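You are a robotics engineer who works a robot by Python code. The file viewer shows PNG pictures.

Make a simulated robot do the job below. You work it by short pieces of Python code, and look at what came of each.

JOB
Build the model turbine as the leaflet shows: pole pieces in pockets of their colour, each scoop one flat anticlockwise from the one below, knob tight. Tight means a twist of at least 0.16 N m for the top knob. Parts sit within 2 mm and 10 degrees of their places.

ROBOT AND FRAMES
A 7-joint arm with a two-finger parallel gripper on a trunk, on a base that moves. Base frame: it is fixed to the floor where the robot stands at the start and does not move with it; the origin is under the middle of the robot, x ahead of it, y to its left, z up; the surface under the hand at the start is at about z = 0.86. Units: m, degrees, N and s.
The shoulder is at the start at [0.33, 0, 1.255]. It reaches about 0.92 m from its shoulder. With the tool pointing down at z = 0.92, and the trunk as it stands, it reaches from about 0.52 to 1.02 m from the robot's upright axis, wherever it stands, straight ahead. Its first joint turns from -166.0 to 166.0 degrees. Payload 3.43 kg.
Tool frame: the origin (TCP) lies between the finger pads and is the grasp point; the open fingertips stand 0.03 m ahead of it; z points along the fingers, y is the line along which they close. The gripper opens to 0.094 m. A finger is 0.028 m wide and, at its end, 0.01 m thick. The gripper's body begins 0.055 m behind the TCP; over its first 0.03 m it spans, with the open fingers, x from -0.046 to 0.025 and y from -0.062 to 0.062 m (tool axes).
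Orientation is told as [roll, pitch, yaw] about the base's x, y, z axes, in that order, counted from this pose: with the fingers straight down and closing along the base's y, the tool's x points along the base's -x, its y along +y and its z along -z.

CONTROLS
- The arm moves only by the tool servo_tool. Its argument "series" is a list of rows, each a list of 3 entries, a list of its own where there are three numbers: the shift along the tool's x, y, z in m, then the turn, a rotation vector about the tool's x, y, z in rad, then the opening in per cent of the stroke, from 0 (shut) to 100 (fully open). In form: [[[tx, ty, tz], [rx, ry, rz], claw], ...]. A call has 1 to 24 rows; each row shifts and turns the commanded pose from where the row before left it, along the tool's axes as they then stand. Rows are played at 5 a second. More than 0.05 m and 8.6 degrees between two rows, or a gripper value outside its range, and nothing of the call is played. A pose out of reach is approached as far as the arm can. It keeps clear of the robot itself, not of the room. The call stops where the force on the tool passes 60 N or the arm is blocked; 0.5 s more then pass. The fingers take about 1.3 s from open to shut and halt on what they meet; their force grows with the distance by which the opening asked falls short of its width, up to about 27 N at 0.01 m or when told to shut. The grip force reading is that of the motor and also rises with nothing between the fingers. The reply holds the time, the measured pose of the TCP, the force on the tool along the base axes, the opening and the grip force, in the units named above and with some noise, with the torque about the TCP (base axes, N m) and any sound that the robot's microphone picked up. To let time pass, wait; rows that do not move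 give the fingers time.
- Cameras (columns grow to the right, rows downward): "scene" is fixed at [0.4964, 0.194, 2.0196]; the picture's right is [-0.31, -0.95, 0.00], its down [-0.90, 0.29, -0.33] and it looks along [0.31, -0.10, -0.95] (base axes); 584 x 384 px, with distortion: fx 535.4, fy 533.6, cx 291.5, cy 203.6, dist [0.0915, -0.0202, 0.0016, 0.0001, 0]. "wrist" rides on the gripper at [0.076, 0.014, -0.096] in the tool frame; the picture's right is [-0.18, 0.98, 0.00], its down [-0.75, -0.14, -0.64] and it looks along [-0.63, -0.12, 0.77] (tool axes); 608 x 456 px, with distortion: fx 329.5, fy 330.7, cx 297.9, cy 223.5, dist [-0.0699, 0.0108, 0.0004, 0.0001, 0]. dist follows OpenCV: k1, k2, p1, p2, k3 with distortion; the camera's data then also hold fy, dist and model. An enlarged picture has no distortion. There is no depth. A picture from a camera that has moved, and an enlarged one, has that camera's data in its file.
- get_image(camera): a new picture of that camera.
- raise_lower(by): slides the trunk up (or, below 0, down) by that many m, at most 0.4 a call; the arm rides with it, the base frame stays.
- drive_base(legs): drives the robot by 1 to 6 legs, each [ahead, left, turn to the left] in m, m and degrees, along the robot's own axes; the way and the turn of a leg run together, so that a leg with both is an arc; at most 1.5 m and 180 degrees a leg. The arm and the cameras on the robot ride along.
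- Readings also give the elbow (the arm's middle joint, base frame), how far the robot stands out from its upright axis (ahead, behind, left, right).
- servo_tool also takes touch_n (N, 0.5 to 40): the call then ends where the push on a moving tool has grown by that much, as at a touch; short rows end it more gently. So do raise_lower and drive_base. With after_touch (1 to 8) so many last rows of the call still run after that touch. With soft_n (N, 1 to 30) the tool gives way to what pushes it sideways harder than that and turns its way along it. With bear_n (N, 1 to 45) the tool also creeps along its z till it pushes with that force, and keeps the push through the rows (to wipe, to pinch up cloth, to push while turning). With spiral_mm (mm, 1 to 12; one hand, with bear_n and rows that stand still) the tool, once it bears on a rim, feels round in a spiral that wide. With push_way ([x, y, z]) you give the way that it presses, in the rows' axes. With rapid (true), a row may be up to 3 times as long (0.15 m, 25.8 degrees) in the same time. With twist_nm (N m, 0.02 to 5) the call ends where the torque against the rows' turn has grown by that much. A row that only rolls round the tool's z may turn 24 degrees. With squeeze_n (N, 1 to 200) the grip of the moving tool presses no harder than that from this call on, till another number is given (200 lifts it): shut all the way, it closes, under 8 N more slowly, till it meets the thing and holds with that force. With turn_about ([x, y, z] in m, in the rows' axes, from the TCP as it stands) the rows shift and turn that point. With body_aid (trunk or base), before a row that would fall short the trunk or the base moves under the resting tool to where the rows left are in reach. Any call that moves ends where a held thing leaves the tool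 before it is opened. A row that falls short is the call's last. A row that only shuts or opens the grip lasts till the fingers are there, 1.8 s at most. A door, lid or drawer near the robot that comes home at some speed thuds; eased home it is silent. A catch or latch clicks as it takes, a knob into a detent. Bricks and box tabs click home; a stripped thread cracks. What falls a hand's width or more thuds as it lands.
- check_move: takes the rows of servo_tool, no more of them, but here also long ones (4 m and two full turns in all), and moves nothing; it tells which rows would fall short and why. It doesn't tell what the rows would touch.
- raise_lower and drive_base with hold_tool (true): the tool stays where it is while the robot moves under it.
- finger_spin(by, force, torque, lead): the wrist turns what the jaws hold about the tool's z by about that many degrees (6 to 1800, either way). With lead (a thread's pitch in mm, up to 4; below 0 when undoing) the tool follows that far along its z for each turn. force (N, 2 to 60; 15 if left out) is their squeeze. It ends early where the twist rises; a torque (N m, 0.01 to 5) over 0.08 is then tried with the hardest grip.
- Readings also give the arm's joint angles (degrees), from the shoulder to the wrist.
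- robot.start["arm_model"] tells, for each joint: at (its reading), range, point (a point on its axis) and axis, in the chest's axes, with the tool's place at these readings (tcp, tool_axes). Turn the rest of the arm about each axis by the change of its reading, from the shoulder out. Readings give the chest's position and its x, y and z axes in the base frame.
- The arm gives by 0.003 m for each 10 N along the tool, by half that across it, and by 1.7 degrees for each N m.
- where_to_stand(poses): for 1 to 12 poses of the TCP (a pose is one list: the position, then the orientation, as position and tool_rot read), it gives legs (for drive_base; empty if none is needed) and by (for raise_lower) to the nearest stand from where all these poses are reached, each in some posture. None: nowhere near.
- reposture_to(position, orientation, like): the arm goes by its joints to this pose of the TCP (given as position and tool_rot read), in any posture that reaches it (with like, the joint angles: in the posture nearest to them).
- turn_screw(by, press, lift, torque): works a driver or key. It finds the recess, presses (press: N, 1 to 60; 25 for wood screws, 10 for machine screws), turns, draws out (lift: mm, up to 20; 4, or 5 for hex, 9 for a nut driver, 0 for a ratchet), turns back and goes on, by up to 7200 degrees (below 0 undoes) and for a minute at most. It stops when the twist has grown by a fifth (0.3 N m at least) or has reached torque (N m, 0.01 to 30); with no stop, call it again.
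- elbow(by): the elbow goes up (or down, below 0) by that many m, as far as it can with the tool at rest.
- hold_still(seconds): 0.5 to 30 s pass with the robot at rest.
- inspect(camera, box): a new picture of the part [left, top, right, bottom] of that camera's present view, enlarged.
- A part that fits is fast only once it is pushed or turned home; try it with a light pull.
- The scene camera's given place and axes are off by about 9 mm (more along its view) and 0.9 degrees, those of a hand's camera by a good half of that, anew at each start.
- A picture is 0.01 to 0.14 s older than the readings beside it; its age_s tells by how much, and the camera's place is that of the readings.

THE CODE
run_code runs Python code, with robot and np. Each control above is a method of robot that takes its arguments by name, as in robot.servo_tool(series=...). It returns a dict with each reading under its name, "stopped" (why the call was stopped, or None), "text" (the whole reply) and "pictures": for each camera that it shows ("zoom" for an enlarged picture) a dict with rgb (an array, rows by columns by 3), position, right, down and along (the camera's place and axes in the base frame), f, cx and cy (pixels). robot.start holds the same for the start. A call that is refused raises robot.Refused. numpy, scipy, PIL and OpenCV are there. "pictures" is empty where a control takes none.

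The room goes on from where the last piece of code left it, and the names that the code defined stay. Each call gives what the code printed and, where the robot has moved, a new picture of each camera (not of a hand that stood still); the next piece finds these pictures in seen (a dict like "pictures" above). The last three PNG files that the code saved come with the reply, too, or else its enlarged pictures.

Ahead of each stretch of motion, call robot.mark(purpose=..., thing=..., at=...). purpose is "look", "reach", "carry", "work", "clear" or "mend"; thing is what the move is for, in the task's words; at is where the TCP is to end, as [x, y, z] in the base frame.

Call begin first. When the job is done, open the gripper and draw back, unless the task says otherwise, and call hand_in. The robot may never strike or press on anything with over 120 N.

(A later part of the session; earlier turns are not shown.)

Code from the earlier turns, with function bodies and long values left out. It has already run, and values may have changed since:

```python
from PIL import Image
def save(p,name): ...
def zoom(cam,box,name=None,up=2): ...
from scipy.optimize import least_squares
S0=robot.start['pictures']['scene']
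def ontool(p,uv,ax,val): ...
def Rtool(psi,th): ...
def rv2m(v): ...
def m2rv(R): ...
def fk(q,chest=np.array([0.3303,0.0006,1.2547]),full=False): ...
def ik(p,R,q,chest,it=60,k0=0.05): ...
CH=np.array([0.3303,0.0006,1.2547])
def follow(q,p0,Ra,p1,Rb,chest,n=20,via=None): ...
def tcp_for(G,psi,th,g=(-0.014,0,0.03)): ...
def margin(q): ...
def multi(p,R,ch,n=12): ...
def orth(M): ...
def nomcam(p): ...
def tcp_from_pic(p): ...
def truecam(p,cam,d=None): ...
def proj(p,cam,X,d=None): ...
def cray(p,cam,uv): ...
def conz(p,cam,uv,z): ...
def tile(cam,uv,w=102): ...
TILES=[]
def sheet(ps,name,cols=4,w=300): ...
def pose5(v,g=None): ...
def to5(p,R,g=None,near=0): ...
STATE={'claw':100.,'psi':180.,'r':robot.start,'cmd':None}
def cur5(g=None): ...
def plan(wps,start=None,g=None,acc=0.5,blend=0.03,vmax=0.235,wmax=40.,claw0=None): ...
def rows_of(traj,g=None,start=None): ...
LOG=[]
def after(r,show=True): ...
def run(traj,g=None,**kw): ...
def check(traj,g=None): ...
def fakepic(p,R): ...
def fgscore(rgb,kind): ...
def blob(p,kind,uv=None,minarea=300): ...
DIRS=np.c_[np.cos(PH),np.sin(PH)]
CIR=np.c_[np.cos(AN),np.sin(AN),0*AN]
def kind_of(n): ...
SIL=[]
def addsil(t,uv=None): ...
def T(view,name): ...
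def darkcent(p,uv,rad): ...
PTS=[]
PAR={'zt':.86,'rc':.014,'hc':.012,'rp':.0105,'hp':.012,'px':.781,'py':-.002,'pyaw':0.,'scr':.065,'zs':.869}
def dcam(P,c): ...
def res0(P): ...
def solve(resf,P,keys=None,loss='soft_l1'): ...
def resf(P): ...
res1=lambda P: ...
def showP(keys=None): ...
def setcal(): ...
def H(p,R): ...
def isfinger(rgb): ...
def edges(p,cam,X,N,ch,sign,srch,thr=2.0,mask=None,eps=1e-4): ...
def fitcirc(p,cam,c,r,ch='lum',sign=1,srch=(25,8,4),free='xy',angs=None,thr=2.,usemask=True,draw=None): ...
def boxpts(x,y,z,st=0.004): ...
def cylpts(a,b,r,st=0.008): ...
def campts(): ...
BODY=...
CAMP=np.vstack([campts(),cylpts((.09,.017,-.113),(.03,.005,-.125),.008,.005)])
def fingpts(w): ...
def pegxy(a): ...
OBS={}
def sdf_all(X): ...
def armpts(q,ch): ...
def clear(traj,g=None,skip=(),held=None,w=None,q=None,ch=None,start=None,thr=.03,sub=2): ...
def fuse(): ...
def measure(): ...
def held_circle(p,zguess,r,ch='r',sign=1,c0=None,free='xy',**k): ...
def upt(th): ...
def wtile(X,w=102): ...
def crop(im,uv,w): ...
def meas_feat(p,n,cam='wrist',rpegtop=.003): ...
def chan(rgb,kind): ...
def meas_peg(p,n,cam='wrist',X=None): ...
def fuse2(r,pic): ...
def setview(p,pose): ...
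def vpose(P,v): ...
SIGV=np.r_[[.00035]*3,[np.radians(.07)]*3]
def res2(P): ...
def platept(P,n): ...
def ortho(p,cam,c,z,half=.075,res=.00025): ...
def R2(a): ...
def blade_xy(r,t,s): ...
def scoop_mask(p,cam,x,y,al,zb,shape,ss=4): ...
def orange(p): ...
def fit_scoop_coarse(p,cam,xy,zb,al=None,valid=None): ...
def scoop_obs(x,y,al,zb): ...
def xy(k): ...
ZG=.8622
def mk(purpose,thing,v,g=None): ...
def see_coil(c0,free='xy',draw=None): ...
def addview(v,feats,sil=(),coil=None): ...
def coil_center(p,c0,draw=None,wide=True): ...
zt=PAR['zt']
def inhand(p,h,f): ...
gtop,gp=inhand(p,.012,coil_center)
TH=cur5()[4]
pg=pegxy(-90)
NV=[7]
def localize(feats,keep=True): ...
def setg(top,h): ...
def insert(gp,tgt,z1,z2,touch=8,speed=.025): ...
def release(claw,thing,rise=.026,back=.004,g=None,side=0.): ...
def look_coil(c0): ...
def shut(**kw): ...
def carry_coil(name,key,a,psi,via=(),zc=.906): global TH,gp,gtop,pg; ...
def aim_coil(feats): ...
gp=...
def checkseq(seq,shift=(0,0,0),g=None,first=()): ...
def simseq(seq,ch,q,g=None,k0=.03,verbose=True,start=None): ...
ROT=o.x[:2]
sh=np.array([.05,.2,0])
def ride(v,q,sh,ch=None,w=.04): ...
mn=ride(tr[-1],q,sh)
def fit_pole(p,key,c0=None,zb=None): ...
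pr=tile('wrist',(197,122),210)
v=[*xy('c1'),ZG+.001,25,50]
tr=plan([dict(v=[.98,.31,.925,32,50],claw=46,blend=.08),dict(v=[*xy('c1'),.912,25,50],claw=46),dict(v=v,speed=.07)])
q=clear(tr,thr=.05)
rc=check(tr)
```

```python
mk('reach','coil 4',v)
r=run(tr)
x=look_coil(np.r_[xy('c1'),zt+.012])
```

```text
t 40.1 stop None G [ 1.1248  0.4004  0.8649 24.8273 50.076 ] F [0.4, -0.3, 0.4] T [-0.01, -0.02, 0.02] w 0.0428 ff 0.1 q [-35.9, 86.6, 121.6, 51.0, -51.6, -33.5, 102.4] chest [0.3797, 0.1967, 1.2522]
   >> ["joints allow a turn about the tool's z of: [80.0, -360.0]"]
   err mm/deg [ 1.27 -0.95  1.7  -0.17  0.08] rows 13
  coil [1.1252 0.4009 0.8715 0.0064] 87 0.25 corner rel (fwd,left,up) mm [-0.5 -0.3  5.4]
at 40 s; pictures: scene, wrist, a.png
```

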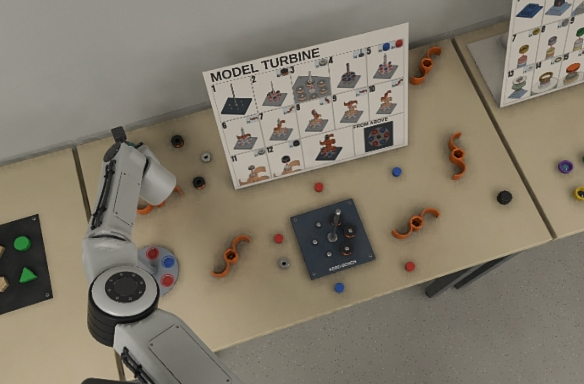

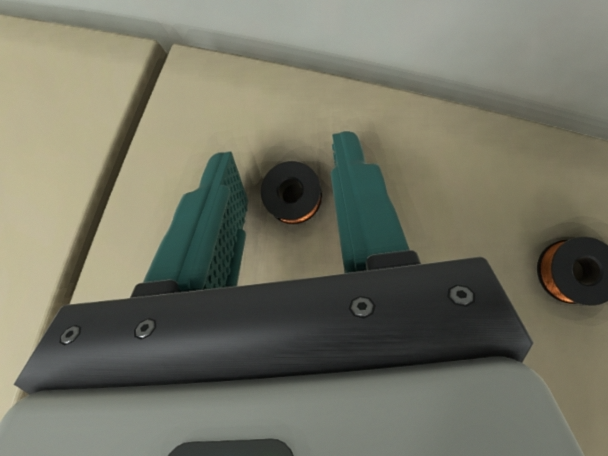

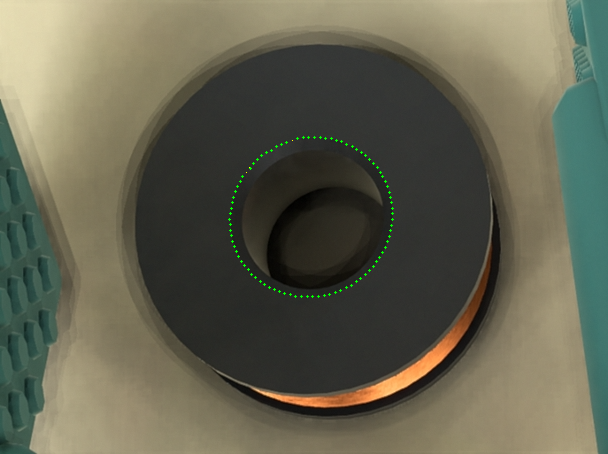

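```python
def grip(dv=(0,0,0),g=None,pre=None,**kw):
    c=cur5(g);v=c+np.r_[dv,0,0]
    pre=STATE['claw']-4 if pre is None else pre
    return run(np.array([np.r_[v,pre],np.r_[v,0]]),g=g,**kw)
grip((.0005,0,-.002))
tr=carry_coil('coil 4','c1',30,-55,via=[[.95,.24,.925,-10],[.825,.085,.912,-55]],zc=.925)
check(tr,g=gp);
```

```text
t 41.3 stop None G [ 1.1253  0.4011  0.8628 24.83   50.0626] F [-0.6, -0.3, -0.8] T [-0.02, -0.02, -0.01] w 0.0265 ff 26.9 q [-35.8, 86.3, 121.6, 50.4, -51.7, -33.3, 102.7] chest [0.3798, 0.1967, 1.2522]
   >> ["joints allow a turn about the tool's z of: [80.0, -360.0]"]
   err mm/deg [-0.05  0.74 -0.12  0.   -0.01] rows 2
  in hand [1.1253 0.4013 0.8715 0.0064] 82 0.28 rel corner mm [-0.   0.2 -3.3]
clear: fing-shaft 7.7@15, fing-table 9.3@0, fing-peg30 13.3@15, cam-shaft 18.8@15 | ik err 0.0000 margin 24 [-43.  93. 119. 120. -28. -24. 117.]
check: every row is in reach
at 41 s; pictures: scene, wrist, 270_zoom.png
```

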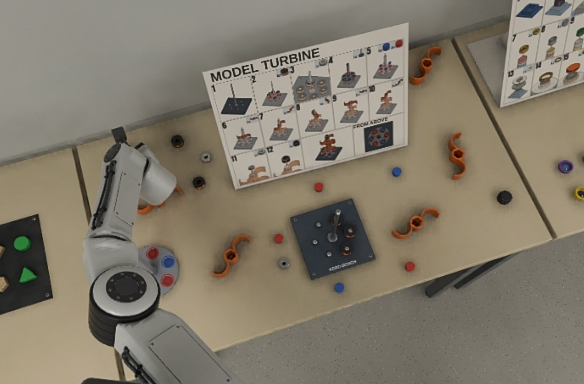

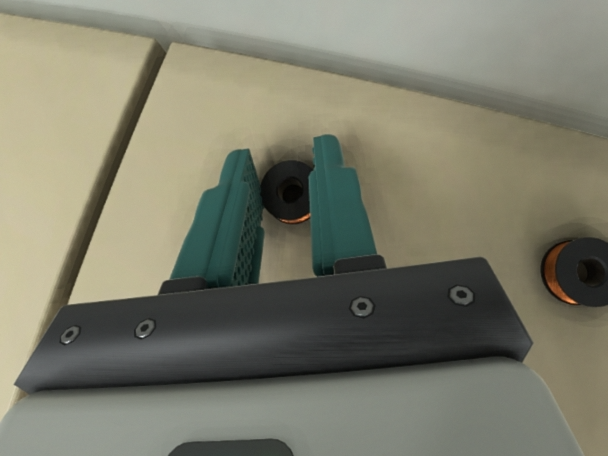

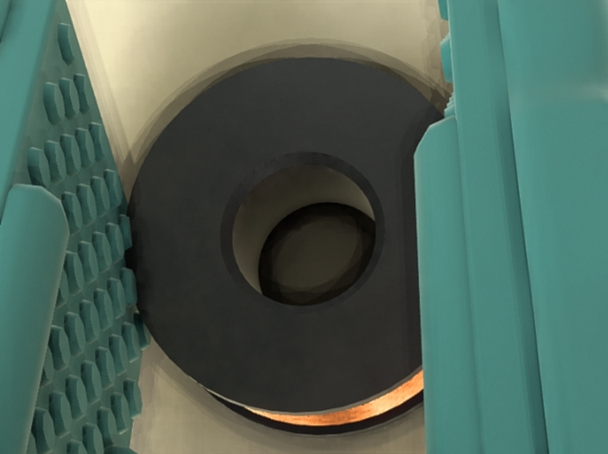

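```python
r=run(tr,g=gp)
```

```text
t 45.5 stop None G [  0.8208   0.021    0.8905 -54.8283  50.3517] F [0.4, 0.1, -0.6] T [0.01, 0.02, 0.01] w 0.0265 ff 26.5 q [-51.5, 80.1, 112.2, 115.8, -46.4, -27.6, 148.7] chest [0.3804, 0.198, 1.2531]
   >> ["joints allow a turn about the tool's z of: [30.0, -360.0]"]
   err mm/deg [ 0.92 -1.78 -2.74  0.17  0.29] rows 16
at 45 s; pictures: scene, wrist
```

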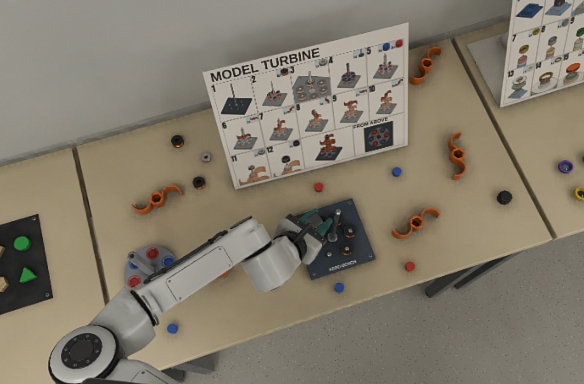

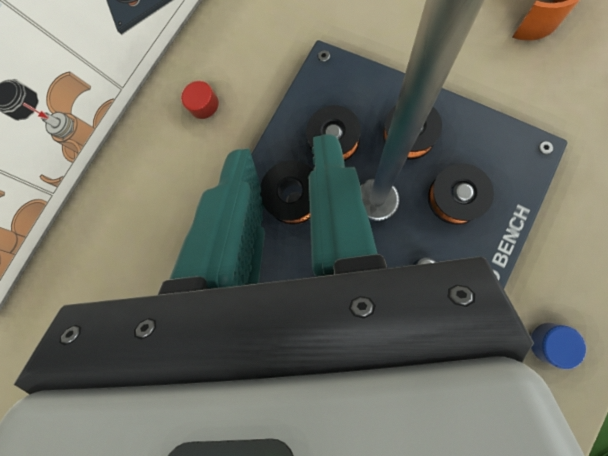

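```python
def localize(feats,poles=(),keep=True):
    v='w%d'%NV[0];NV[0]+=1;n0=len(PTS);m0=len(SIL);addview(v,feats);obs=PTS[n0:]
    for k in poles:
        p=wtile([*xy(k),zt+.006]);setview(p,STATE['pose']);addsil((v,'wrist',k,p),proj(p,'wrist',[*xy(k),zt+.006])[0])
    sil=SIL[m0:]
    def rs(P):
        pose=vpose(P,v);out=[np.array([P[v+'_%d'%i] for i in range(6)])/SIGV/1.5]
        for _,_,n,p,uv in obs:
            setview(p,pose);out.append((proj(p,'wrist',platept(P,n))[0]-uv)*(1. if n[0]=='s' else .6))
        for _,_,n,p,h in sil:
            setview(p,pose);c=np.r_[xy(n),zt];X=np.vstack([c+P['rp']*CIR+[0,0,.0003],c+P['rp']*CIR+[0,0,P['hp']-.0003]])
            out.append(((proj(p,'wrist',X)@DIRS.T).max(0)-h)/8)
        return np.concatenate(out)
    s,_=solve(rs,PAR,keys=[v+'_%d'%i for i in range(6)]);rs(PAR)
    print('  view',v,'shift',(np.array([PAR[v+'_%d'%i] for i in range(6)])*np.r_[[1000]*3,[57.3]*3]).round(2),'res',s.fun[6:6+2*len(obs)].round(1),'sil px',(np.abs(s.fun[6+2*len(obs):]).mean()*8).round(2) if sil else '')
    STATE['pose']=vpose(PAR,v);return STATE['pose']
def aim_coil(feats,poles=()):
    o,R=localize(feats,poles)
    p=tile('wrist',(290,190));setview(p,STATE['pose']);d=p['rgb'].copy()
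    x,i=coil_center(p,o+R@gtop,draw=d,wide=False);save(dict(rgb=d),'a.png')
    x2,i2=fitcirc(p,'wrist',x[:3],.00635,'logr',0,free='xyz',srch=(4,3),thr=.3)
    top=(x[:3]+x2[:3])/2;print('  coil',x,x2,i['n'],'expected',o+R@gtop,'off mm',(pg-top[:2])*1000)
    return top,i['n']>60 and np.linalg.norm(pg-top[:2])<.004 and abs(x[2]-x2[2])<.004
top,ok=aim_coil(['sFR','sNR'],['rM'])
if ok:
    gp=setg(top,.012);r=insert(gp,pg,min(.8865,top[2]-.012-.001),zt+.012-.001)
    save(tile('wrist',(290,190)),'c.png')
```

```text
sFR [ 0.14 -0.57] 0.0 99 0
  sNR [ 0.39 -0.63] 0.0 99 0
  view w9 shift [-0.23  0.77  0.29  0.    0.   -0.02] res [-0.1 -0.1  0.1  0.2] sil px 0.7
  coil [0.8207 0.0219 0.8996 0.0064] [0.8204 0.0221 0.9007 0.0063] 78 expected [0.8208 0.0218 0.8996] off mm [-0.4236  0.7851]
  from [  0.8205   0.022    0.8881 -54.8486  50.3501] to [0.8201 0.0228] 0.8704942109444772
t 46.7 stop None G [  0.8204   0.022    0.8744 -54.8564  50.575 ] F [2.9, -2.3, 0.5] T [-0.04, -0.07, 0.02] w 0.0265 ff 27.2 q [-51.7, 78.4, 113.6, 114.6, -44.3, -26.5, 148.8] chest [0.3805, 0.1979, 1.2531]
   >> ["joints allow a turn about the tool's z of: [120.0, -360.0]"]
   err mm/deg [ 0.24 -0.49  1.25 -0.01  0.22] rows 4
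  now [  0.8204   0.0223   0.8717 -54.8564  50.575 ]
at 47 s; pictures: scene, wrist, b.png, a.png, c.png
```

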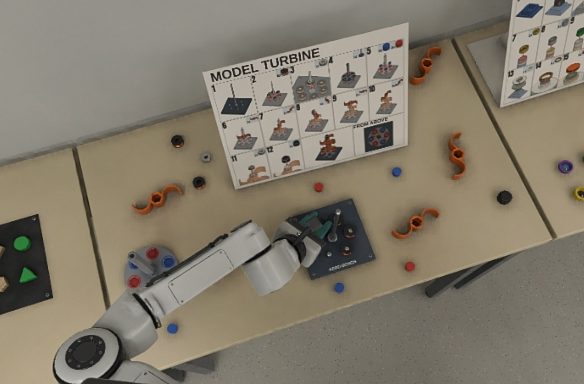

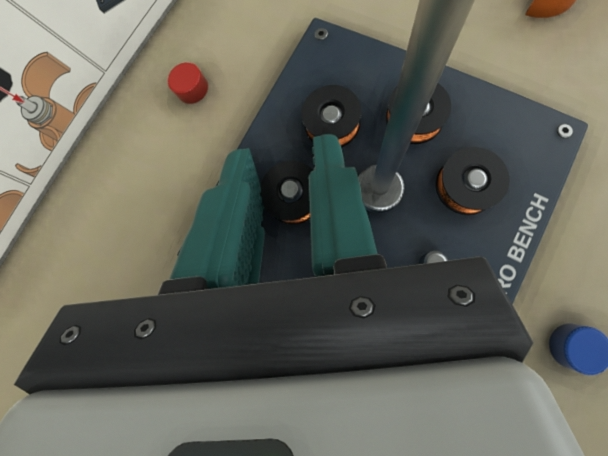

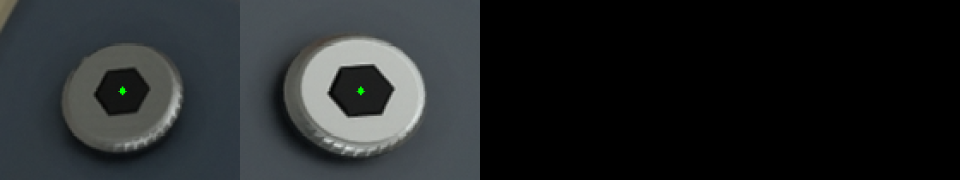

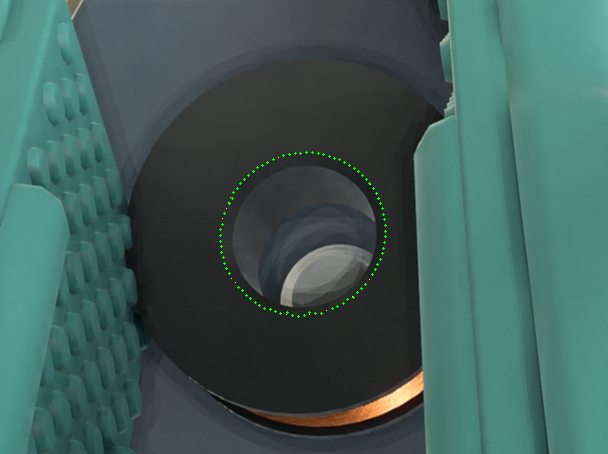

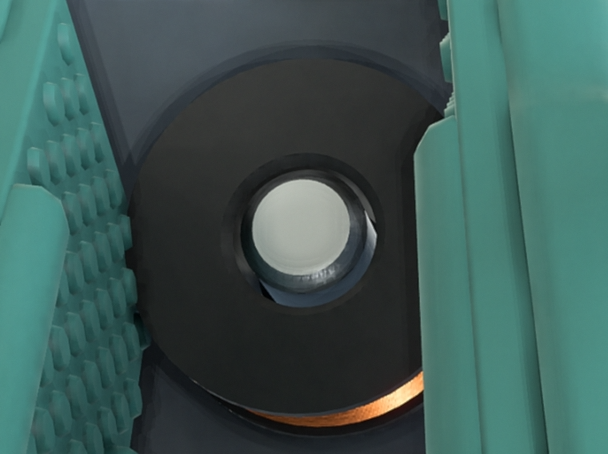

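```python
r=release(35,'coil 4',back=.004,side=.002)
OBS['peg30']=[(*pegxy(30),.014,.884)]
v=[*xy('c2')+[.001,-.0005],ZG,8,50]
tr=plan([dict(v=[.825,.09,.918,-52,50],claw=38,blend=.04),dict(v=[.94,.245,.925,-10,50],claw=46,blend=.08),dict(v=[*v[:2],.912,8,50],claw=46),dict(v=v,speed=.07)])
q=clear(tr,thr=.04);rc=check(tr)
```

```text
t 48.2 stop None G [  0.8189   0.0279   0.9001 -54.8977  50.1525] F [0.3, -0.4, 0.4] T [-0.01, 0.02, 0.0] w 0.0329 ff 0.0 q [-52.5, 81.2, 112.1, 116.6, -48.5, -27.2, 149.9] chest [0.3802, 0.1969, 1.2548]
   >> ["joints allow a turn about the tool's z of: [10.0, -360.0]"]
   err mm/deg [-0.82  1.45 -0.35 -0.04 -0.42] rows 4
clear: fing-table 2.7@15, fing-c2 6.8@15, fing-shaft 11.0@0, fing-peg30 17.7@0, body-leaflet 17.8@13, body-s3 19.7@15, body-b2 24.1@15, fing-peg90 26.8@1, fing-plate 28.9@0, cam-shaft 29.3@0, body-c3 30.4@15, body-table 33.2@15, fing-peg-30 33.2@0, fing-b2 34.3@15, fing-s3 38.9@8, fing-leaflet 39.6@8 | ik err 0.0000 margin 23 [-38.  74.  97.  61. -38. -39. 123.]
check: every row is in reach
at 48 s; pictures: scene, wrist
```

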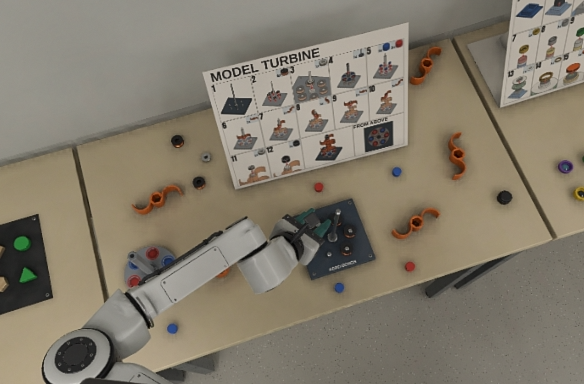

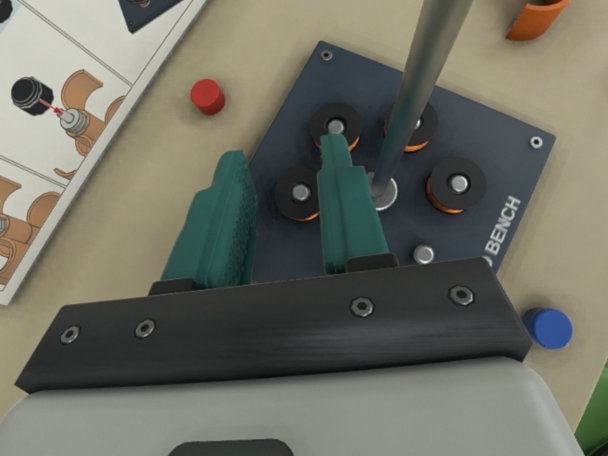

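```python
v=[*xy('c2')+[.001,-.0005],ZG+.0005,2,50]
tr=plan([dict(v=[.825,.09,.918,-52,50],claw=38,blend=.04),dict(v=[.94,.245,.925,-10,50],claw=46,blend=.08),dict(v=[*v[:2],.912,2,50],claw=46),dict(v=v,speed=.07)])
q=clear(tr,thr=.06);rc=check(tr)
if 'every row' in rc['text']:
    mk('reach','coil 5',v);r=run(tr)
    x=look_coil(np.r_[xy('c2'),zt+.012])
```

```text
clear: fing-table 3.2@15, fing-c2 6.9@15, fing-shaft 10.9@0, fing-peg30 17.7@0, body-s3 23.9@15, body-b2 25.8@15, fing-peg90 26.8@1, body-leaflet 27.8@10, fing-plate 28.9@0, cam-shaft 29.2@0, body-c3 30.2@15, fing-b2 33.0@15, fing-peg-30 33.1@0, body-table 33.7@15, fing-s3 38.9@8, fing-leaflet 39.3@8, body-shaft 41.8@0, fing-wall 43.4@13, fing-peg150 44.5@0, fing-peg-90 46.9@0, fing-rL 47.2@2, arm-rotor 47.8@15, fing-c3 48.5@8, fing-peg-150 49.3@0, fing-sL 54.1@4, cam-leaflet 57.0@12, body-sL 57.4@1, body-plate 59.1@0 | ik err 0.0000 margin 23 [-39.  76. 102.  59. -46. -32. 131.]
check: every row is in reach
t 52.2 stop None G [ 1.1263  0.2708  0.8649  1.8898 50.1606] F [0.7, 0.4, 0.2] T [0.03, -0.01, 0.0] w 0.0427 ff 0.1 q [-41.4, 70.6, 91.1, 60.9, -42.0, -36.3, 138.3] chest [0.3799, 0.1963, 1.2522]
   >> ["joints allow a turn about the tool's z of: [90.0, -360.0]"]
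   err mm/deg [-1.21 -0.58  2.22 -0.11  0.16] rows 16
  coil [1.1272 0.2715 0.8715 0.0064] 85 0.29 corner rel (fwd,left,up) mm [-1.  -0.7  5.4]
at 52 s; pictures: scene, wrist, a.png
```

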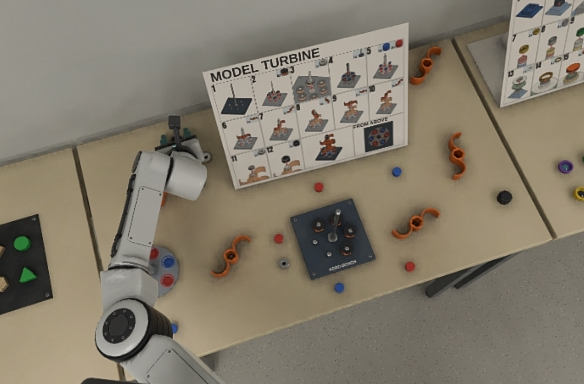

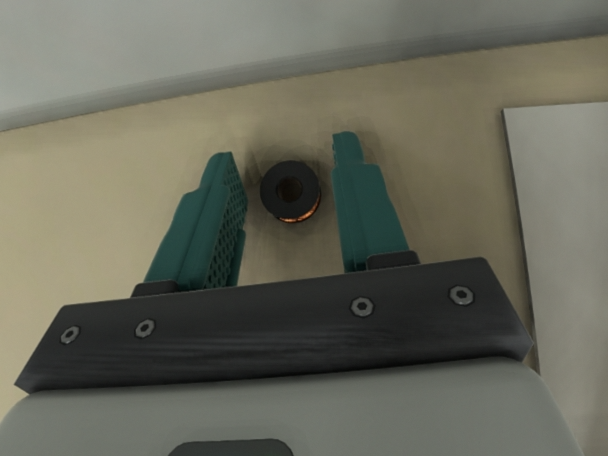

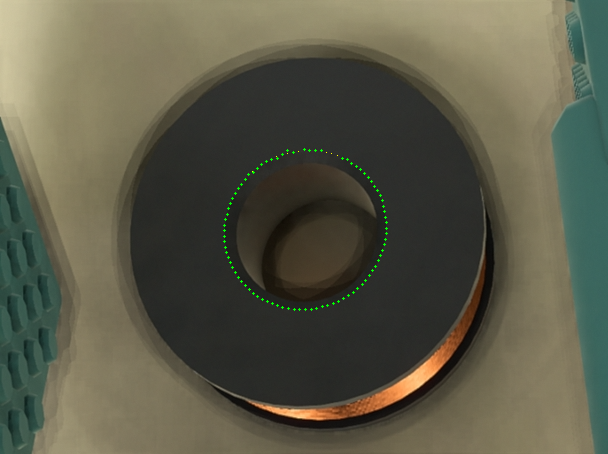

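```python
def armnow():
    r=STATE['r'];d=sdf_all(armpts(np.radians(r['joint angles']),np.array(r['chest position'])));print('arm now',{k:round(v*1000) for k,v in d.items() if v<.1},'elbow',r['elbow'])
armnow()
grip((.001,.0005,-.0015))
tr=carry_coil('coil 5','c2',90,-50,via=[[.95,.245,.925,-10],[.80,.11,.912,-48]],zc=.925)
clear(tr,g=gp,w=.027,thr=.07)
check(tr,g=gp);
```

```text
arm now {'rotor': 27, 's3': 97, 'leaflet': 71} elbow [0.6668, 0.3988, 1.1264]
t 53.2 stop None G [ 1.1281  0.2707  0.865   1.9893 50.2059] F [0.5, 0.0, 2.5] T [-0.02, -0.02, -0.02] w 0.0267 ff 27.6 q [-41.1, 70.6, 91.1, 60.1, -42.5, -35.9, 138.9] chest [0.3799, 0.1963, 1.2523]
   >> ["joints allow a turn about the tool's z of: [90.0, -360.0]"]
   err mm/deg [ 0.77 -0.62  1.58  0.1   0.05] rows 2
  in hand [1.1272 0.2708 0.8715 0.0064] 84 0.27 rel corner mm [-0.8  0.1 -5.5]
clear: fing-shaft 8.8@13, fing-table 10.8@0, fing-peg90 15.1@14, fing-peg150 18.1@14 | ik err 0.0000 margin 20 [-56.  81. 114. 127. -33. -35. 133.]
clear: fing-shaft 8.8@13, fing-table 10.8@0, fing-peg90 15.1@14, fing-peg150 18.1@14, fing-plate 22.7@14, fing-peg30 25.6@14, body-leaflet 27.7@2, body-s3 29.7@0, arm-rotor 32.5@0, body-b2 32.7@0, body-c3 36.1@0, fing-peg-150 36.4@14, body-table 41.0@0, fing-b2 41.0@0, fing-sL 42.4@9, fing-wall 43.2@0, fing-rL 44.4@11, fing-leaflet 47.8@5, fing-peg-30 49.7@14, cam-shaft 50.3@13, fing-s3 50.5@5, fing-peg-90 50.5@14, body-plate 54.0@14, body-bF 56.9@14, cam-leaflet 56.9@0, fing-bF 57.5@10, fing-c3 58.9@5, body-sL 63.0@10, body-blF 63.8@14, body-shaft 67.2@13, body-rL 69.4@14 | ik err 0.0000 margin 20 [-56.  81. 114. 127. -33. -35. 133.]
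check: every row is in reach
at 53 s; pictures: scene, wrist, 295_zoom.png
```

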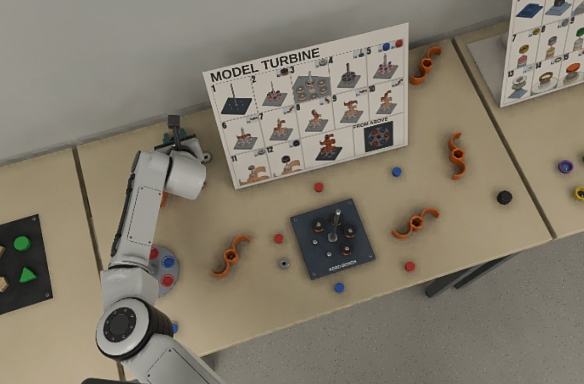

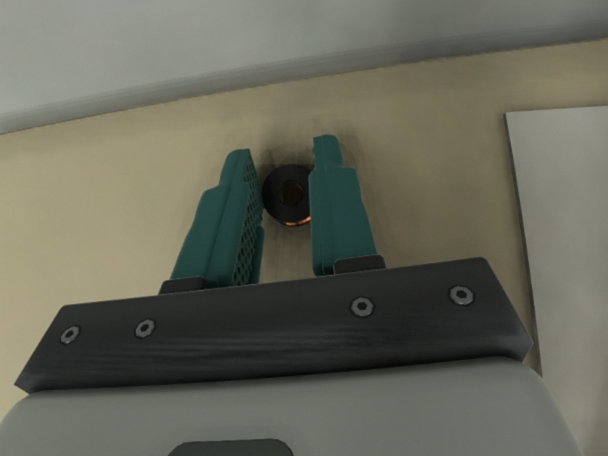

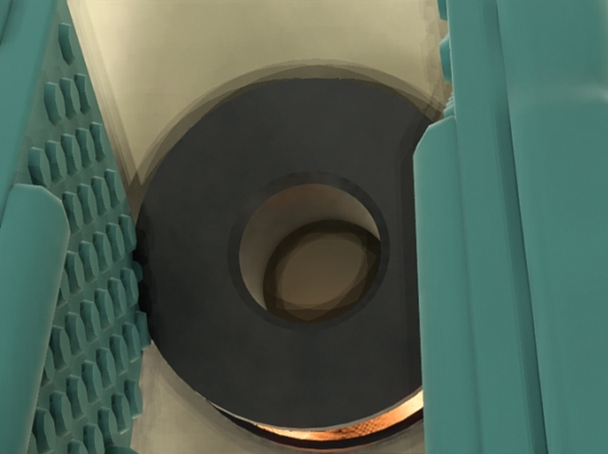

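```python
c=cur5(gp)
r=run(plan([dict(v=[c[0]-.012,c[1],.92,c[3],TH],claw=0)],g=gp),g=gp)
r=robot.elbow(by=.14);after(r);armnow()
tr=plan([dict(v=[.95,.245,.925,-10,TH],blend=.05,claw=0),dict(v=[.795,.11,.912,-48,TH],blend=.05),dict(v=[*pg,.906,-50,TH],blend=.015,speed=.15),dict(v=[*pg,.891,-50,TH],speed=.08)],g=gp)
clear(tr,g=gp,w=.027,thr=.04);rc=check(tr,g=gp)
```

```text
t 54.9 stop None G [ 1.1152  0.2722  0.9256  1.9448 49.9828] F [0.1, 0.1, -0.1] T [-0.04, 0.01, -0.02] w 0.0267 ff 27.6 q [-45.4, 75.2, 89.7, 70.0, -45.0, -42.9, 137.5] chest [0.3799, 0.1963, 1.2522]
   >> ["joints allow a turn about the tool's z of: [90.0, -360.0]"]
   err mm/deg [-0.92  1.47  0.05 -0.04 -0.22] rows 4
t 56.6 stop None G [ 1.1149  0.2721  0.9253  2.0406 50.0801] F [-0.2, 0.0, 0.1] T [-0.02, -0.01, 0.0] w 0.0267 ff 27.3 q [-32.6, 100.1, 130.7, 68.5, -55.6, -22.3, 101.6] chest [0.3802, 0.1962, 1.2549]
arm now {} elbow [0.7073, 0.3701, 1.2932]
clear: fing-shaft 8.8@13, fing-peg90 15.9@13, fing-peg150 18.8@13, fing-plate 23.7@13, fing-peg30 26.2@13, body-leaflet 28.9@1, fing-peg-150 36.8@13, fing-table 37.0@13 | ik err 0.0000 margin 17 [-49.  90. 118. 129. -21. -33. 113.]
check: every row is in reach
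at 57 s; pictures: scene, wrist
```

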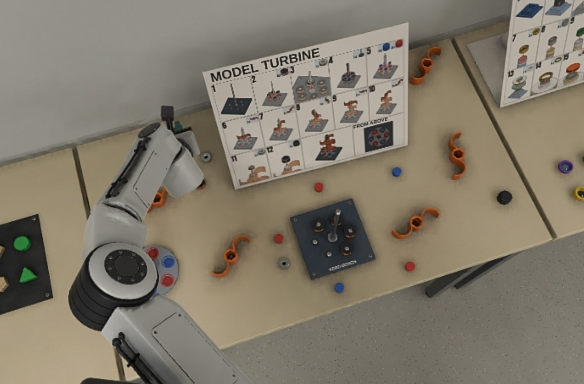

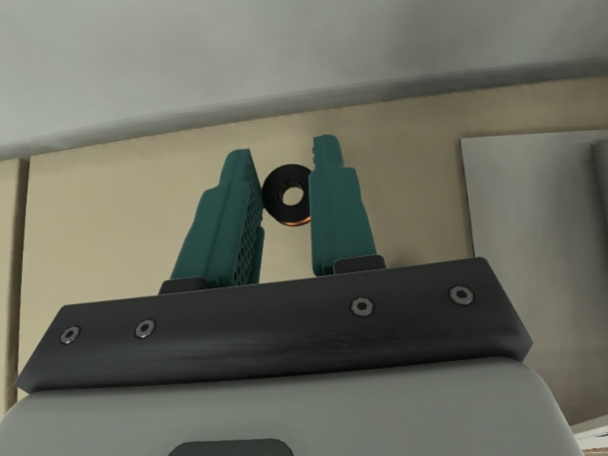

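```python
r=run(tr,g=gp);armnow()
```

```text
t 58.5 stop stopped in row 4: the arm was blocked (upper arm on the robot's body); the commanded pose is now the measured one G [ 1.0753  0.2582  0.9239 -1.8212 50.3839] F [0.3, -0.4, 0.2] T [-0.02, -0.01, -0.01] w 0.0267 ff 27.3 q [-44.2, 93.1, 113.9, 81.0, -45.7, -32.7, 110.6] chest [0.3802, 0.1967, 1.2511]
   >> ["joints allow a turn about the tool's z of: [110.0, -360.0]", 'the upper arm leant on something, up to 64 N', 'hardest press of base, trunk or arm so far: 59 N', 'stops so far: 1', "stopped in row 4: the arm was blocked (upper arm on the robot's body); the commanded pose is now the measured one"]
   err mm/deg [289.89 215.17  27.38  48.18   0.18] rows 14
arm now {} elbow [0.674, 0.4278, 1.2537]
at 58 s; hardest press of base, trunk or arm so far: 59 N; pictures: scene, wrist
```

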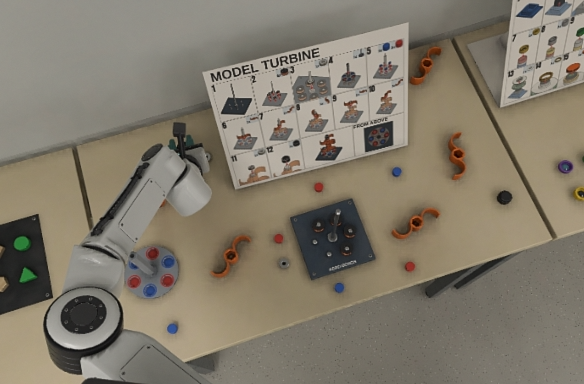

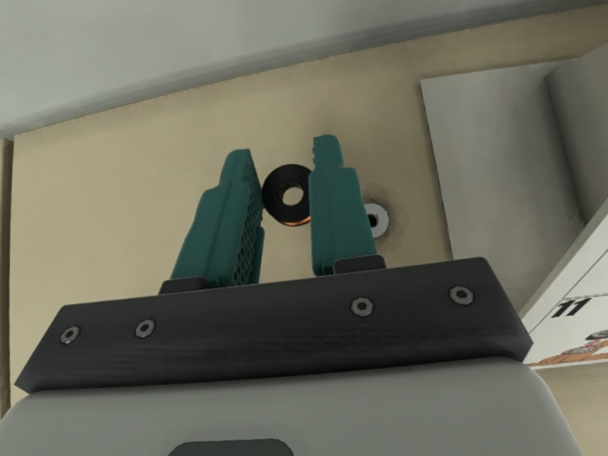

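```python
print(r['text'])
p=zoom('scene',[20,270,230,384],'a.png')
ch=np.array(r['chest position'])
for z in(1.35,1.39,1.43):
    print(z,conz(S0,'scene',(263,367),z)-CH,conz(S0,'scene',(349,374),z)-CH, conz(S0,'scene',(85,378),z)-ch)
for l in LOG: print(l[1]['joint angles'][:3],end=' ')
```

```text
t: 58.5
position: [1.0602, 0.2588, 0.9535]
tool_rot: [-0.1, 50.4, 178.1]
force: [0.3, -0.4, 0.2]
ft_torque: [-0.02, -0.01, -0.01]
width: 0.0267
finger_force: 27.3
joint angles: [-44.2, 93.1, 113.9, 81.0, -45.7, -32.7, 110.6]
elbow: [0.674, 0.4278, 1.2537]
joints allow a turn about the tool's z of: [110.0, -360.0]
the upper arm leant on something, up to 64 N
trunk travel left (down, up): [-0.446, 0.164]
robot x, y, heading: [0.0534, 0.1975, -0.3]
stands out: [1.043, 0.45, 0.344, 0.342]
chest position: [0.3802, 0.1967, 1.2511]
chest axes: [[1.0, -0.0074, -0.0003], [0.0074, 1.0, -0.0001], [0.0003, 0.0001, 1.0]]
hardest press of base, trunk or arm so far: 59 N
stops so far: 1
stopped in row 4: the arm was blocked (upper arm on the robot's body); the commanded pose is now the measured one
1.35 [0.2107 0.2069 0.0953] [0.1718 0.1123 0.0953] [0.2161 0.2123 0.0989]
1.39 [0.2083 0.2052 0.1353] [0.1717 0.1162 0.1353] [0.2104 0.1986 0.1389]
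1.43 [0.2059 0.2034 0.1753] [0.1715 0.12   0.1753] [0.2046 0.1848 0.1789]
[-11.2, 104.5, 98.5] [15.4, 100.9, 128.8] [16.1, 95.0, 132.3] [16.2, 94.9, 132.0] [-10.1, 96.4, 130.9] [-9.5, 94.2, 131.4] [-9.3, 94.1, 131.4] [-10.4, 96.8, 129.5] [1.8, 91.4, 127.6] [1.5, 91.4, 127.5] [-12.4, 99.9, 130.2] [-11.7, 97.4, 131.2] [-12.2, 100.9, 129.7] [-39.7, 98.0, 138.2] [-39.7, 98.1, 138.2] [-24.7, 100.0, 129.8] [-24.3, 97.4, 131.6] [-25.1, 100.4, 129.1] [-40.7, 105.7, 126.8] [-40.7, 105.7, 126.8] [-35.9, 86.6, 121.6] [-35.8, 86.3, 121.6] [-51.5, 80.1, 112.2] [-51.7, 78.4, 113.6] [-52.5, 81.2, 112.1] [-41.4, 70.6, 91.1] [-41.1, 70.6, 91.1] [-45.4, 75.2, 89.7] [-32.6, 100.1, 130.7] [-44.2, 93.1, 113.9]
at 58 s; hardest press of base, trunk or arm so far: 59 N; pictures: a.png
```

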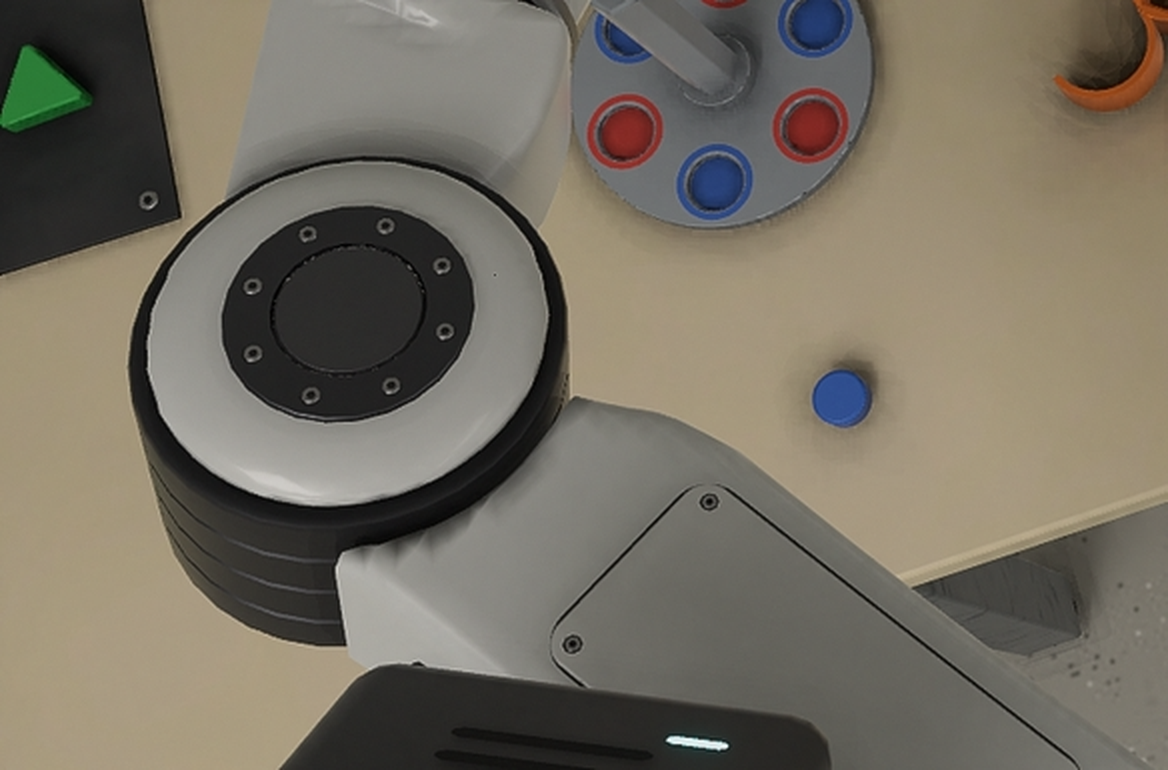

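```python
robot.mark(purpose='mend',thing='room for the upper arm, coil 5 in hand',at=[round(float(a),3) for a in STATE['pose'][0]])
r=robot.drive_base(legs=[[0,-.144,25]],hold_tool=True);after(r);print(r['text'])
```

```text
t 62.5 stop None G [ 1.0762  0.2615  0.9245 -1.0414 50.393 ] F [0.4, -0.6, -0.6] T [0.02, -0.02, -0.02] w 0.0267 ff 27.1 q [-20.7, 90.5, 110.2, 81.1, -45.3, -35.2, 114.3] chest [0.3789, 0.1971, 1.2506]
   >> ['the upper arm leant on something, up to 46 N', 'hardest press of base, trunk or arm so far: 59 N', 'stops so far: 1']
t: 62.5
position: [1.0621, 0.2611, 0.9547]
tool_rot: [-0.3, 50.4, 178.7]
force: [0.4, -0.6, -0.6]
ft_torque: [0.02, -0.02, -0.02]
width: 0.0267
finger_force: 27.1
joint angles: [-20.7, 90.5, 110.2, 81.1, -45.3, -35.2, 114.3]
elbow: [0.6688, 0.4352, 1.2414]
the upper arm leant on something, up to 46 N
trunk travel left (down, up): [-0.446, 0.164]
robot x, y, heading: [0.0794, 0.0602, 24.7]
stands out: [1.015, 0.45, 0.345, 0.322]
chest position: [0.3789, 0.1971, 1.2506]
chest axes: [[0.9084, 0.4181, -0.0002], [-0.4181, 0.9084, 0.0001], [0.0003, 0.0, 1.0]]
hardest press of base, trunk or arm so far: 59 N
stops so far: 1
at 62 s; hardest press of base, trunk or arm so far: 59 N; pictures: scene, wrist
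```

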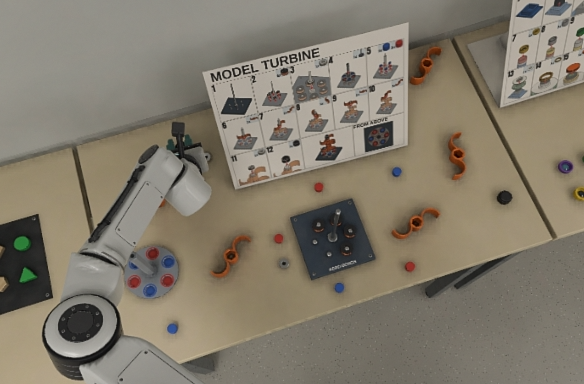

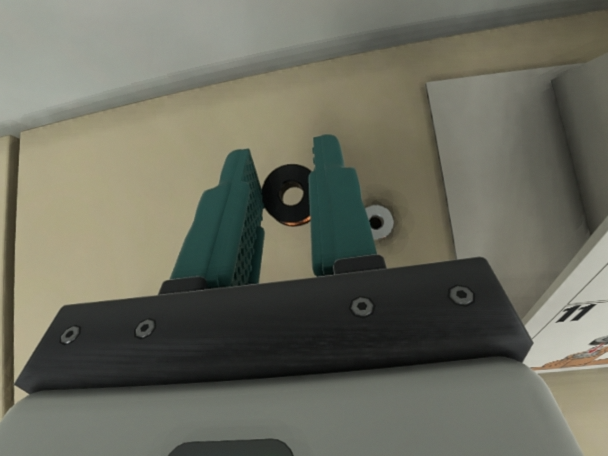

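```python
_fk=fk
HEAD=[0.]
def sethead():
    a=STATE['r']['chest axes'][0];HEAD[0]=np.arctan2(a[1],a[0])
def fk(q,chest=np.zeros(3),full=False):
    q=np.array(q,float)
    if np.any(chest): q[0]-=HEAD[0]
    return _fk(q,chest,full)
sethead()
def clear(traj,g=None,skip=(),held=None,w=None,q=None,ch=None,start=None,thr=.03,sub=2,k0=.004):
    q=np.radians(STATE['r']['joint angles']) if q is None else q;ch=np.array(STATE['r']['chest position']) if ch is None else ch
    v0=np.r_[cur5(g) if start is None else start[:5],traj[0][5]];best={};emax=0;mm=999;full=[];Q=[]
    for a,b in zip(np.vstack([v0,traj[:-1]]),traj):
        for t in np.linspace(0,1,sub+1)[1:]: full.append(a+(b-a)*t)
    for n,v in enumerate(full):
        p,R=pose5(v,g);ww=max(v[5]*.00094,w or 0)
        q,e=ik(p,R,q,ch,it=11,k0=k0);emax=max(emax,e);mm=min(mm,margin(q));Q.append(np.degrees(q))
        parts={'fing':fingpts(ww)@R.T+p,'body':BODY@R.T+p,'cam':CAMP@R.T+p,'arm':armpts(q,ch)}
        if held is not None: parts['held']=held(v)
        for pn,X in parts.items():
            for k,d in sdf_all(X).items():
                if k in skip: continue
                if d<best.get((pn,k),(9,))[0]: best[(pn,k)]=(d,n//sub)
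    Q=np.array(Q);i=Q[:,0].argmin()
    print('clear:',', '.join('%s-%s %.0f@%d'%(a,b,d*1000,n) for (a,b),(d,n) in sorted(best.items(),key=lambda t:t[1][0]) if d<thr or (a=='arm' and d<.07)),'| ik %.4f margin %.0f min j1 %.0f (j2 %.0f) min|j6| %.0f max j4 %.0f end'%(emax,mm,Q[i,0],Q[i,1],np.abs(Q[:,5]).min(),Q[:,3].max()),Q[-1].round(0))
    return q
print(fk(np.radians(r['joint angles']),np.array(r['chest position']))[0],r['position'])
p=wtile([1.0626,.2187,.865]);setview(p,STATE['pose']);save(p,'a.png')
for psi in(-50,-40):
    tr=plan([dict(v=[.95,.245,.925,-10,TH],blend=.05,claw=0),dict(v=[.79,.11,.912,psi+2,TH],blend=.05),dict(v=[*pg,.906,psi,TH],blend=.015,speed=.15),dict(v=[*pg,.891,psi,TH],speed=.08)],g=gp)
    clear(tr,g=gp,w=.027,thr=.03);rc=check(tr,g=gp)
```

```text
[1.0601 0.2616 0.9558] [1.0621, 0.2611, 0.9547]
clear: fing-shaft 9@12, fing-peg90 16@12, fing-peg150 19@12, fing-plate 24@12, fing-peg30 26@12 | ik 0.0000 margin 18 min j1 -38 (j2 93) min|j6| 27 max j4 129 end [-27.  87. 116. 128. -27. -34. 121.]
check: every row is in reach
clear: fing-shaft 6@11, fing-peg90 16@11, fing-peg150 21@11, fing-plate 24@11, fing-peg30 28@11 | ik 0.0000 margin 14 min j1 -38 (j2 90) min|j6| 35 max j4 133 end [-28.  81. 113. 132. -22. -48. 115.]
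check: every row is in reach
at 62 s; hardest press of base, trunk or arm so far: 59 N; pictures: scene, wrist, a.png
```

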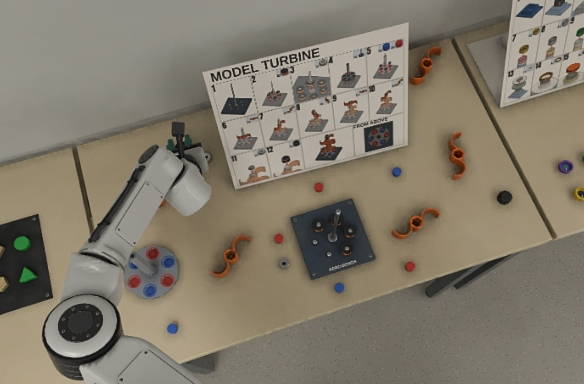

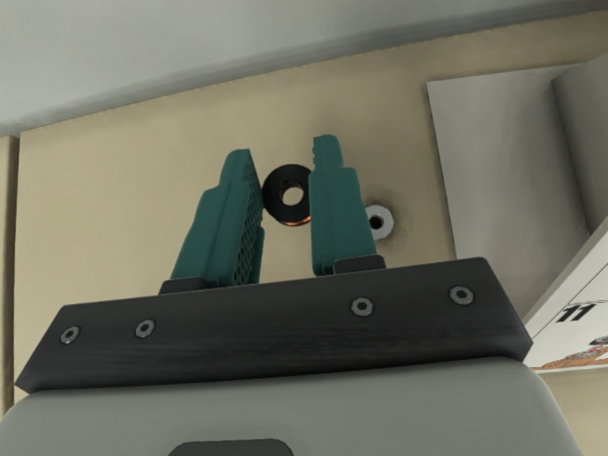

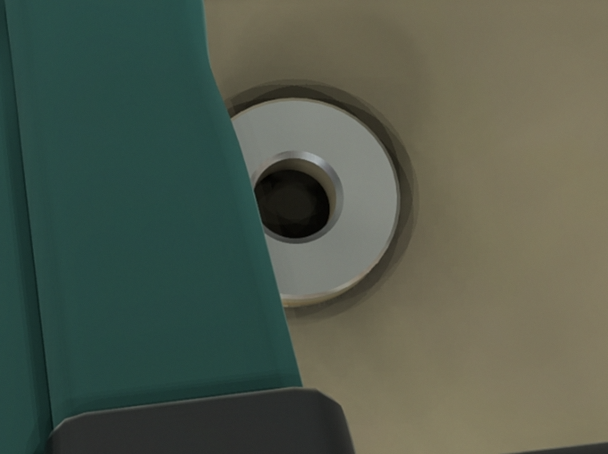

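```python
for a,b in((0,-20),(3,-10)):
    tr=plan([dict(v=[.95,.235,.925,a,TH],blend=.05,claw=0),dict(v=[.81,.125,.915,b,TH],blend=.05),dict(v=[pg[0],pg[1]+.025,.907,-48,TH],blend=.02,speed=.2),dict(v=[*pg,.904,-50,TH],blend=.012,speed=.1),dict(v=[*pg,.891,-50,TH],speed=.08)],g=gp)
    clear(tr,g=gp,w=.027,thr=.035);rc=check(tr,g=gp);print(len(tr))
```

```text
clear: fing-shaft 9@13, fing-peg90 16@13, fing-peg150 19@13, fing-plate 24@13, fing-peg30 26@13, body-leaflet 30@0 | ik 0.0000 margin 12 min j1 -34 (j2 87) min|j6| 33 max j4 135 end [-24.  91. 118. 129. -21. -33. 111.]
check: every row is in reach
14
clear: fing-shaft 9@15, fing-peg90 16@15, fing-peg150 19@15, fing-plate 24@15, fing-peg30 26@15, body-leaflet 30@0 | ik 0.0000 margin 10 min j1 -32 (j2 87) min|j6| 33 max j4 137 end [-23.  92. 119. 129. -19. -33. 108.]
check: every row is in reach
16
at 62 s; hardest press of base, trunk or arm so far: 59 N; pictures: scene, wrist
```

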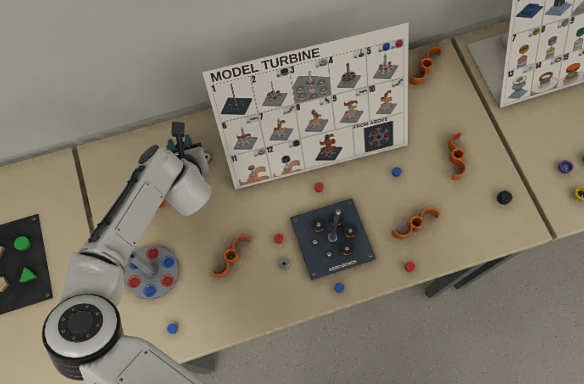

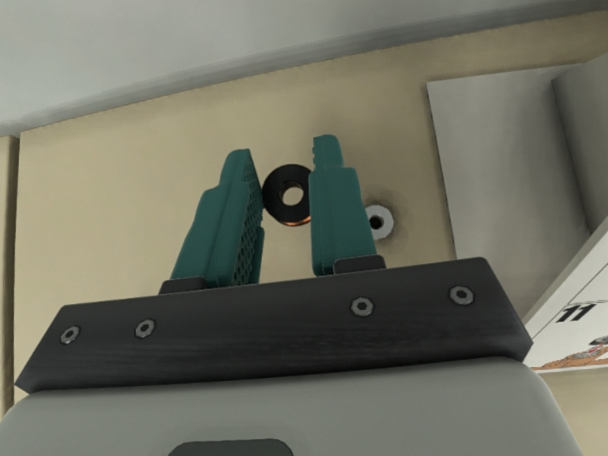

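```python
tr=plan([dict(v=[.95,.235,.925,0,TH],blend=.05,claw=0),dict(v=[.81,.125,.915,-17,TH],blend=.05),dict(v=[pg[0],pg[1]+.025,.907,-48,TH],blend=.02),dict(v=[*pg,.904,-50,TH],blend=.012,speed=.1),dict(v=[*pg,.891,-50,TH],speed=.08)],g=gp,vmax=.19,wmax=33)
mk('carry','coil 5',[*pg,zt+.012,-50,TH],gp)
r=run(tr,g=gp);armnow()
```

```text
t 65.9 stop None G [  0.7846   0.0424   0.8981 -50.0472  50.1157] F [-0.2, 0.1, -0.3] T [0.01, -0.04, 0.01] w 0.0267 ff 27.1 q [-23.4, 91.7, 118.9, 129.5, -20.1, -33.8, 109.6] chest [0.3805, 0.1965, 1.2528]
   >> ["joints allow a turn about the tool's z of: [120.0, -360.0]", 'hardest press of base, trunk or arm so far: 59 N', 'stops so far: 1']
   err mm/deg [-0.44 -0.14  1.6  -0.05 -0.09] rows 16
arm now {} elbow [0.6526, 0.4534, 1.2456]
at 66 s; hardest press of base, trunk or arm so far: 59 N; pictures: scene, wrist
```

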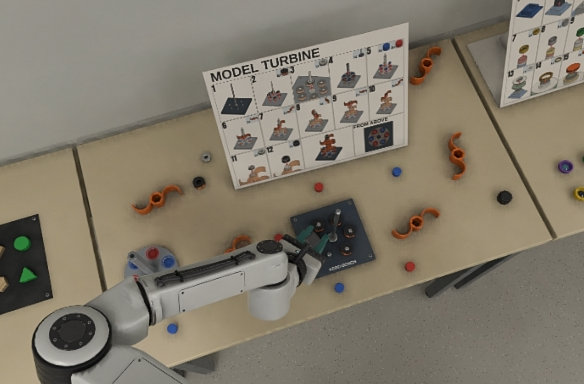

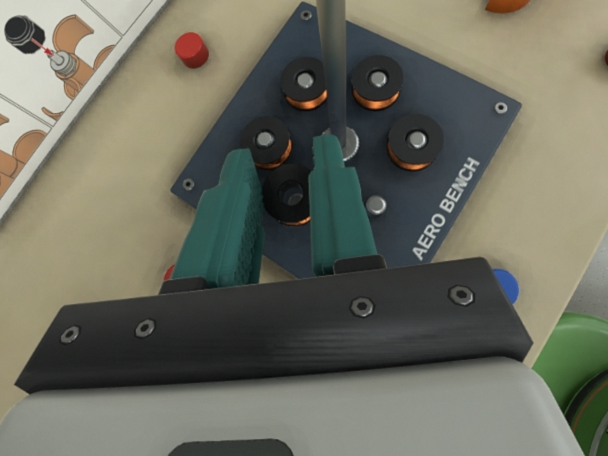

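```python
top,ok=aim_coil(['sFR','sNR','sFL','p150'])
if ok:
    gp=setg(top,.012);r=insert(gp,pg,min(.8865,top[2]-.012-.001),zt+.012-.001)
    save(tile('wrist',(290,190)),'c.png')
```

```text
sFR [-0.05 -0.38] 0.0 99 0
  sNR [ 0.16 -0.48] 0.0 99 0
  sFL [-0.04 -0.63] 0.0 99 0
  p150 [ 0.16 -0.6 ] 0.00502 90 0.17
  view w10 shift [-0.16  0.63  0.24 -0.01 -0.03 -0.01] res [-0.  -0.2 -0.1  0.1 -0.1  0.1  0.1  0.3] sil px 
  coil [0.784  0.0437 0.9048 0.0064] [0.7837 0.0438 0.9057 0.0063] 84 expected [0.784  0.0437 0.9048] off mm [ 0.7245 -0.5458]
  from [  0.7839   0.0438   0.8933 -50.0533  50.141 ] to [0.7846 0.0432] 0.8704942109444772
t 67.2 stop None G [  0.785    0.041    0.8766 -50.0395  50.4511] F [1.4, -1.4, 3.7] T [-0.02, -0.02, 0.0] w 0.0267 ff 27.2 q [-23.6, 88.4, 120.7, 127.6, -17.0, -33.2, 109.9] chest [0.3804, 0.1964, 1.253]
   >> ["joints allow a turn about the tool's z of: [120.0, -360.0]", 'hardest press of base, trunk or arm so far: 59 N', 'stops so far: 1']
   err mm/deg [-0.11 -1.45  0.99  0.01  0.31] rows 5
  now [  0.7845   0.0418   0.8715 -50.0395  50.4511]
at 67 s; hardest press of base, trunk or arm so far: 59 N; pictures: scene, wrist, b.png, a.png, c.png
```

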